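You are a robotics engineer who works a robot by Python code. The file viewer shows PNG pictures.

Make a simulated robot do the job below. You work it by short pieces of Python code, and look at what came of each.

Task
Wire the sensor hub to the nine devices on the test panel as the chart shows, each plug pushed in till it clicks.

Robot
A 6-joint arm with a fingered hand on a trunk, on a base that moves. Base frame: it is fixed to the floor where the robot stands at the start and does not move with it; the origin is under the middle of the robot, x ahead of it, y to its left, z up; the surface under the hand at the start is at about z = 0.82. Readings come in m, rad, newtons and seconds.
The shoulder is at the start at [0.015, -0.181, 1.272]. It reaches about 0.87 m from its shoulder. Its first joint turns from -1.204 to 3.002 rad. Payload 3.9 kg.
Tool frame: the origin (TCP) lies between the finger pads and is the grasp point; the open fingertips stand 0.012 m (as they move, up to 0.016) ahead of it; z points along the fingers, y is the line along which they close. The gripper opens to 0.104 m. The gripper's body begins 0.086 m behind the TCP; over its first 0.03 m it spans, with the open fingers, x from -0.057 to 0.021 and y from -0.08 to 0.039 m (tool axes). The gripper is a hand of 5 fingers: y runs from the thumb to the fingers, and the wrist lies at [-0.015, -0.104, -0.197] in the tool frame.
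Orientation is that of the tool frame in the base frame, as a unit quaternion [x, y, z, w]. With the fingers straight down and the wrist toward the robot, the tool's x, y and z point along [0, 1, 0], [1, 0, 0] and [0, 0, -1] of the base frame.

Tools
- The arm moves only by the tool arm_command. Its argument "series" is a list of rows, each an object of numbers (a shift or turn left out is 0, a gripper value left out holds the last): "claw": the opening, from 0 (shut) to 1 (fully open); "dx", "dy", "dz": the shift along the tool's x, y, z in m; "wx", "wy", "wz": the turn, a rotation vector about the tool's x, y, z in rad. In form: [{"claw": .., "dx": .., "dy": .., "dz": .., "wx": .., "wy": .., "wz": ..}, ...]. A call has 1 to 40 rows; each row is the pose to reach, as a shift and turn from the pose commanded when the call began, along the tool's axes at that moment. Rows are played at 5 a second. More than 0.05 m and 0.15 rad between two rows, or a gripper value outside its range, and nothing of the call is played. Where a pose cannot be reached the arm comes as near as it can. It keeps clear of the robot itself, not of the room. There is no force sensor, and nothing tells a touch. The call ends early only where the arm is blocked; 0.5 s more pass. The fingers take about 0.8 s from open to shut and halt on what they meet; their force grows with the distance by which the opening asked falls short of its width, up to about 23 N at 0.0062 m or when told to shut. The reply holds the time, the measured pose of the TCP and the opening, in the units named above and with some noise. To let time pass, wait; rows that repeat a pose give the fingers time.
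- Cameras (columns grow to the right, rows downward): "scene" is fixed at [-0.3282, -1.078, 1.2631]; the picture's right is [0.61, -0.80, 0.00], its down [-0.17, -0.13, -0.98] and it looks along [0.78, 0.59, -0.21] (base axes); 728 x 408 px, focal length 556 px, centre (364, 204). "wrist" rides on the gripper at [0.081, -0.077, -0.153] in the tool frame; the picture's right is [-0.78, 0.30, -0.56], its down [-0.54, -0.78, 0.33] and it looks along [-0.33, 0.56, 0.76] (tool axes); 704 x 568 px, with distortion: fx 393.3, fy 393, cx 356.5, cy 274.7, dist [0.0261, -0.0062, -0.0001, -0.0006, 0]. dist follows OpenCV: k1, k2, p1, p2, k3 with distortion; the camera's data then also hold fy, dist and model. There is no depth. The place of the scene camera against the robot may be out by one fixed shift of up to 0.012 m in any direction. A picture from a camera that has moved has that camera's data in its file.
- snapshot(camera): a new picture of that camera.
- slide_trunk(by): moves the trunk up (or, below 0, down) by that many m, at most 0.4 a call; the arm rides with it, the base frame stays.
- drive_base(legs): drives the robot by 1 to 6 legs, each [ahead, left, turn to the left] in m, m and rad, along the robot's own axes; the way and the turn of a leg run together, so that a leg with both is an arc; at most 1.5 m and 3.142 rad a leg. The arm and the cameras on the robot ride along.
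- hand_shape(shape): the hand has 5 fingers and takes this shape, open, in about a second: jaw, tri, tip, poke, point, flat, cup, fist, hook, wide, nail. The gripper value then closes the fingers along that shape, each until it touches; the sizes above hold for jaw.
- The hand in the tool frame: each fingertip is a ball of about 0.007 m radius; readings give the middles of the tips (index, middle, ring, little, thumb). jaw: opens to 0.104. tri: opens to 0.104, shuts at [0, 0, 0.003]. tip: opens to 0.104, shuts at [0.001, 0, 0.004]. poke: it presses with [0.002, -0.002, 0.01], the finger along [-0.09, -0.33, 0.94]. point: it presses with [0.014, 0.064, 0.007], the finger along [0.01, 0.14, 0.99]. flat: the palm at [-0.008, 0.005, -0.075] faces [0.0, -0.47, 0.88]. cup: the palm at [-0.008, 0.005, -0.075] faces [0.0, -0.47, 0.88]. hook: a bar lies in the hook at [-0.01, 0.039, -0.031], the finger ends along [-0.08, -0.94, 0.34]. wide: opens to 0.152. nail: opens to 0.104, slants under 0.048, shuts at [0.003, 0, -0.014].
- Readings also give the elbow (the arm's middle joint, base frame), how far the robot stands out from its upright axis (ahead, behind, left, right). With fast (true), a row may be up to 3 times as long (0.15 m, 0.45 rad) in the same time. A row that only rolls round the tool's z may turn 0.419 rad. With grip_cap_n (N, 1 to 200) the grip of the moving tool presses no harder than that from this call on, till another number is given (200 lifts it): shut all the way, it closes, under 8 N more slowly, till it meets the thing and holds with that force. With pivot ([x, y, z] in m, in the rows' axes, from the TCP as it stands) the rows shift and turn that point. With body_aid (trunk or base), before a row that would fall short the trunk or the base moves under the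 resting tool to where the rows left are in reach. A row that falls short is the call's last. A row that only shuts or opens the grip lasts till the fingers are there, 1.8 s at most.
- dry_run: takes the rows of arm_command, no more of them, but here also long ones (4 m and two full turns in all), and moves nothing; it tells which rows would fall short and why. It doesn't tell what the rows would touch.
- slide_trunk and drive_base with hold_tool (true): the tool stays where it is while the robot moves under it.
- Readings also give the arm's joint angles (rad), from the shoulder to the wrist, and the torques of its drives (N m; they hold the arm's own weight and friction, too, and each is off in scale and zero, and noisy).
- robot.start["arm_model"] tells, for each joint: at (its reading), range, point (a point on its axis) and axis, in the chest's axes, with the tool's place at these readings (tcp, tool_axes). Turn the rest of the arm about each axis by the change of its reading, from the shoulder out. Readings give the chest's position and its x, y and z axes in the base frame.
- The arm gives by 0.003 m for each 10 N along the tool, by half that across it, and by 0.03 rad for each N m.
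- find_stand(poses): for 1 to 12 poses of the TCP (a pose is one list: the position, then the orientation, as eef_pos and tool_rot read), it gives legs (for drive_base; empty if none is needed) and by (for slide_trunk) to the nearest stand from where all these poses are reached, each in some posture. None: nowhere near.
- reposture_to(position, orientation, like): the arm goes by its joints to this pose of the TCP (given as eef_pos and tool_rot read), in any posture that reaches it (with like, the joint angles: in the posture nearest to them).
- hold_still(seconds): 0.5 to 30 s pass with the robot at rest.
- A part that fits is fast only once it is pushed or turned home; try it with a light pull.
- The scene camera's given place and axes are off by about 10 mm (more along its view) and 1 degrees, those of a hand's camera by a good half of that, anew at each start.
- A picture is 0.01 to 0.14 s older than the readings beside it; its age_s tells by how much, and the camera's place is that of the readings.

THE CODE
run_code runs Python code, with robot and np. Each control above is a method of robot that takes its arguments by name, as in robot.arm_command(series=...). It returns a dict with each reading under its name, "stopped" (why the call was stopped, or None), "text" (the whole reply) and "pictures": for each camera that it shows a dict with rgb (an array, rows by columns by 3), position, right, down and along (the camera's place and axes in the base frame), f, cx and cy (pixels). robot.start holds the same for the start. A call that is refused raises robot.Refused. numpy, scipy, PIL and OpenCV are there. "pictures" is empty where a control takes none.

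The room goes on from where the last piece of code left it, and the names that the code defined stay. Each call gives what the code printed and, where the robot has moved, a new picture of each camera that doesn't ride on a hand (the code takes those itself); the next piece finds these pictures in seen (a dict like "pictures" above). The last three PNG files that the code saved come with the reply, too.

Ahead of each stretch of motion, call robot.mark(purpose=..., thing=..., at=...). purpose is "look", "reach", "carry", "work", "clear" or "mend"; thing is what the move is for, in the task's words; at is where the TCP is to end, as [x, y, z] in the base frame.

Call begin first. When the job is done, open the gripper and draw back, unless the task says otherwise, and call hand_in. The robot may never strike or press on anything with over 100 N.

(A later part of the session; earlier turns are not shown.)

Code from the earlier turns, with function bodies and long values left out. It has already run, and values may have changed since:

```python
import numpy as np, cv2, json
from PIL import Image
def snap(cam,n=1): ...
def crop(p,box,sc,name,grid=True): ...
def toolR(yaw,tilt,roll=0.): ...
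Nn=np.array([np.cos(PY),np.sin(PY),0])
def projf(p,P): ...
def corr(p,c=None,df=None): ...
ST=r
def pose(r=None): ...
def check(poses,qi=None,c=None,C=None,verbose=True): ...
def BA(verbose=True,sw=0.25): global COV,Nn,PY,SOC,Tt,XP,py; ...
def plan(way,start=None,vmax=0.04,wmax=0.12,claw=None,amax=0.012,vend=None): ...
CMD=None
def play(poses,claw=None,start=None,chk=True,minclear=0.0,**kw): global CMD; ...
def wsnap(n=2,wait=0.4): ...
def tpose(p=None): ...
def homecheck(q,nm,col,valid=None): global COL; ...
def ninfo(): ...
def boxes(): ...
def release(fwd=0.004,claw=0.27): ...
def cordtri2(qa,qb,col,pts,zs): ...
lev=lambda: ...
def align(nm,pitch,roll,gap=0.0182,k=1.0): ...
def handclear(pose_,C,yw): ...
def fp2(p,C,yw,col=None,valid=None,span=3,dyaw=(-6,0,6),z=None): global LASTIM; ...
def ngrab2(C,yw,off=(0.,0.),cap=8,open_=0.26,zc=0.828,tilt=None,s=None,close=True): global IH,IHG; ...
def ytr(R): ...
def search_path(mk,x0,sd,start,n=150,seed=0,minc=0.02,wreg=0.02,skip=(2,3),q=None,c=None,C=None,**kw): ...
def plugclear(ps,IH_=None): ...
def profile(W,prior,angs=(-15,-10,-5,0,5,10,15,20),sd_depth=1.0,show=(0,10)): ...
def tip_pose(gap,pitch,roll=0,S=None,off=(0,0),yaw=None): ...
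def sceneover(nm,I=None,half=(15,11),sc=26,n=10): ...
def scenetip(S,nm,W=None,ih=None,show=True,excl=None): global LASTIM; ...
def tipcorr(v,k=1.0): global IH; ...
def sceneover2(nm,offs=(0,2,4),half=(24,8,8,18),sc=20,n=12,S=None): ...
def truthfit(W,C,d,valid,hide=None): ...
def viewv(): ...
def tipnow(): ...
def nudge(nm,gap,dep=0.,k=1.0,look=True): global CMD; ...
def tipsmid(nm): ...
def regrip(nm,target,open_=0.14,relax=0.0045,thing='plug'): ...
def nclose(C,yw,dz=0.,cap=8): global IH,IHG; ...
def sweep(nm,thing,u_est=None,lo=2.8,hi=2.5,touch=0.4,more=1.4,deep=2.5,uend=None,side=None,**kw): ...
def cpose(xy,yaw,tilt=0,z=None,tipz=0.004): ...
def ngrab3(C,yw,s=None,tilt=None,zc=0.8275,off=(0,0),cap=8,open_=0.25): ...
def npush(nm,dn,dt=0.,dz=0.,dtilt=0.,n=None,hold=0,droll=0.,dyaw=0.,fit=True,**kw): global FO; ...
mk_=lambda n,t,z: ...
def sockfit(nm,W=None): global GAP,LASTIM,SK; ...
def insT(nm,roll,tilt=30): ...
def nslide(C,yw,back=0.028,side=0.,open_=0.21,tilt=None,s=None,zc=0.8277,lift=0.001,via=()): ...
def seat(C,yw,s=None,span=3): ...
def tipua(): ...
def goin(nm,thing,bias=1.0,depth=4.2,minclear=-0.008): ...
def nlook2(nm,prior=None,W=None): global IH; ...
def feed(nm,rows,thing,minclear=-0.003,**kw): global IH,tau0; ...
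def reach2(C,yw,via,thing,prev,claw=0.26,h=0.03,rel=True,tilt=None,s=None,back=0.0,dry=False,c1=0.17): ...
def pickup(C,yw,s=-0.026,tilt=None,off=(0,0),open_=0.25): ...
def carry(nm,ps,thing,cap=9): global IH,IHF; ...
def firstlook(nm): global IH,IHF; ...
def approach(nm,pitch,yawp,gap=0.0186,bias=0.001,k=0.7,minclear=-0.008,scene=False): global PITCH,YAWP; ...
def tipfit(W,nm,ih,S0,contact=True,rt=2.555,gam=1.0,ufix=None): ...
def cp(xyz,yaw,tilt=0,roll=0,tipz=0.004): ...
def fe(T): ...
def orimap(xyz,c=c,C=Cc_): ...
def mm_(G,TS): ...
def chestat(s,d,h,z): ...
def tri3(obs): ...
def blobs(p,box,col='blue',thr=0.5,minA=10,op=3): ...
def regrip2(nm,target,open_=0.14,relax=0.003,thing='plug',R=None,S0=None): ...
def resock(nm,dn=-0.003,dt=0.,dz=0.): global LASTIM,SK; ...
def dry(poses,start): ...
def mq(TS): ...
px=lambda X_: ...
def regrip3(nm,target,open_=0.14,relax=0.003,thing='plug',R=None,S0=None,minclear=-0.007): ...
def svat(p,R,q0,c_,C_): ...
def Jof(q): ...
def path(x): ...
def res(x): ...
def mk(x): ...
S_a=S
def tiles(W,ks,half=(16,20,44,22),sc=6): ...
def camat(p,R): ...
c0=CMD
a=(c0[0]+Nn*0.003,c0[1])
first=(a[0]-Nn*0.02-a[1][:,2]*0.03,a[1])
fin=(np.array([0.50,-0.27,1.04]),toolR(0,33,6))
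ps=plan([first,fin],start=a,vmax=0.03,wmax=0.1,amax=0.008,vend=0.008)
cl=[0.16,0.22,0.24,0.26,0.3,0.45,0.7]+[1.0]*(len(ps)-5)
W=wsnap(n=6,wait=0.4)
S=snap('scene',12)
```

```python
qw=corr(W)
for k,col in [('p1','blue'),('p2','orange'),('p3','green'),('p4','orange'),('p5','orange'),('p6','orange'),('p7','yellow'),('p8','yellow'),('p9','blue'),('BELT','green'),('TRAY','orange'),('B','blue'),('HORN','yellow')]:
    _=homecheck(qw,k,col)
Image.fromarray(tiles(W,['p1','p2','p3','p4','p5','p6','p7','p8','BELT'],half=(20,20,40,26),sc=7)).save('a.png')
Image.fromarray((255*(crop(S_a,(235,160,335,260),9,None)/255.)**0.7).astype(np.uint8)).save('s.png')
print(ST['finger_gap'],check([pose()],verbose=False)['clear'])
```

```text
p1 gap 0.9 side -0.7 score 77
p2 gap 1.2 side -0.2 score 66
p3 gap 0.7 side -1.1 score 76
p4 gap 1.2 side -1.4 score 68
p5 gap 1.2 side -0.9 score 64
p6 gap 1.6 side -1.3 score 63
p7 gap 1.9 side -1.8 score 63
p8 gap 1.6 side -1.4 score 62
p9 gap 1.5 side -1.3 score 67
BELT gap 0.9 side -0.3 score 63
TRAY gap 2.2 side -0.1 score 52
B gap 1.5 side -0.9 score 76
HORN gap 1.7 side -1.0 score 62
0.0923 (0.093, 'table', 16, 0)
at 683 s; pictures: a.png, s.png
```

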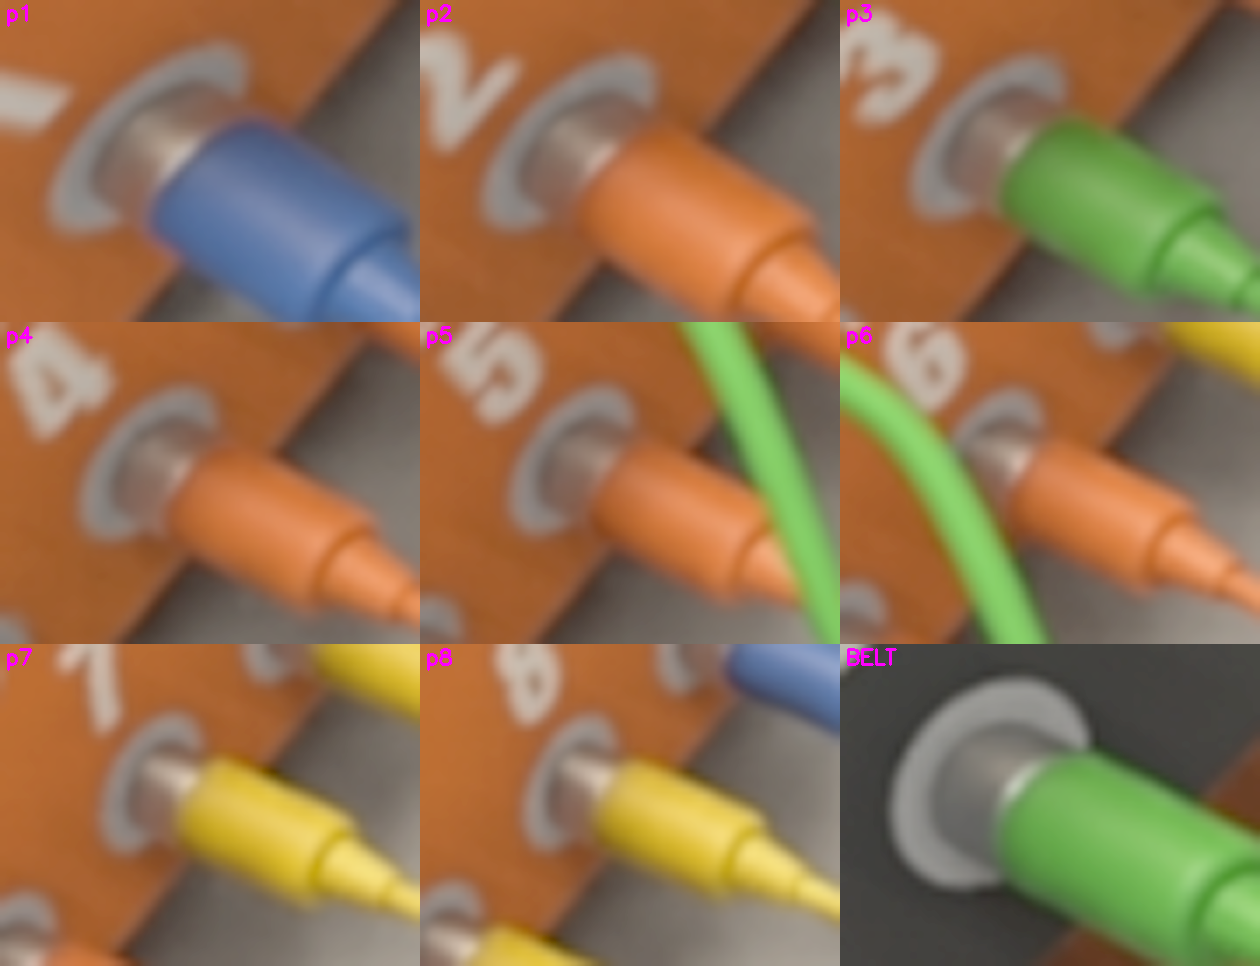

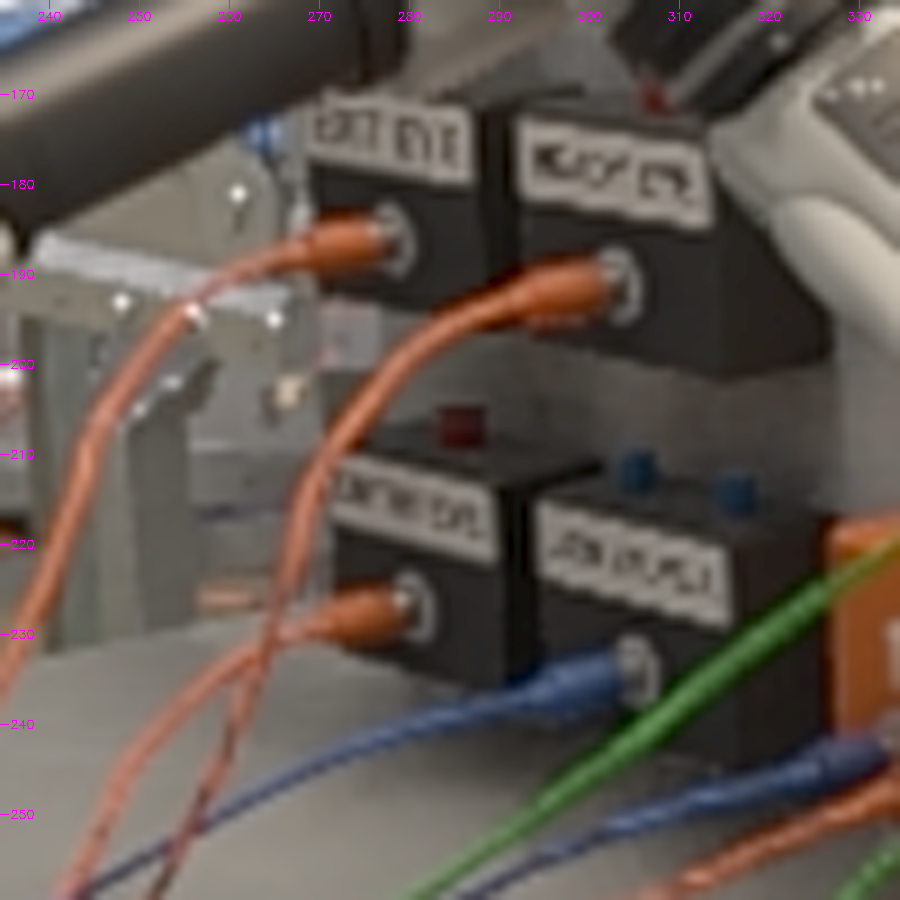

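Request:
hand_in()

```text
Handed in.
```

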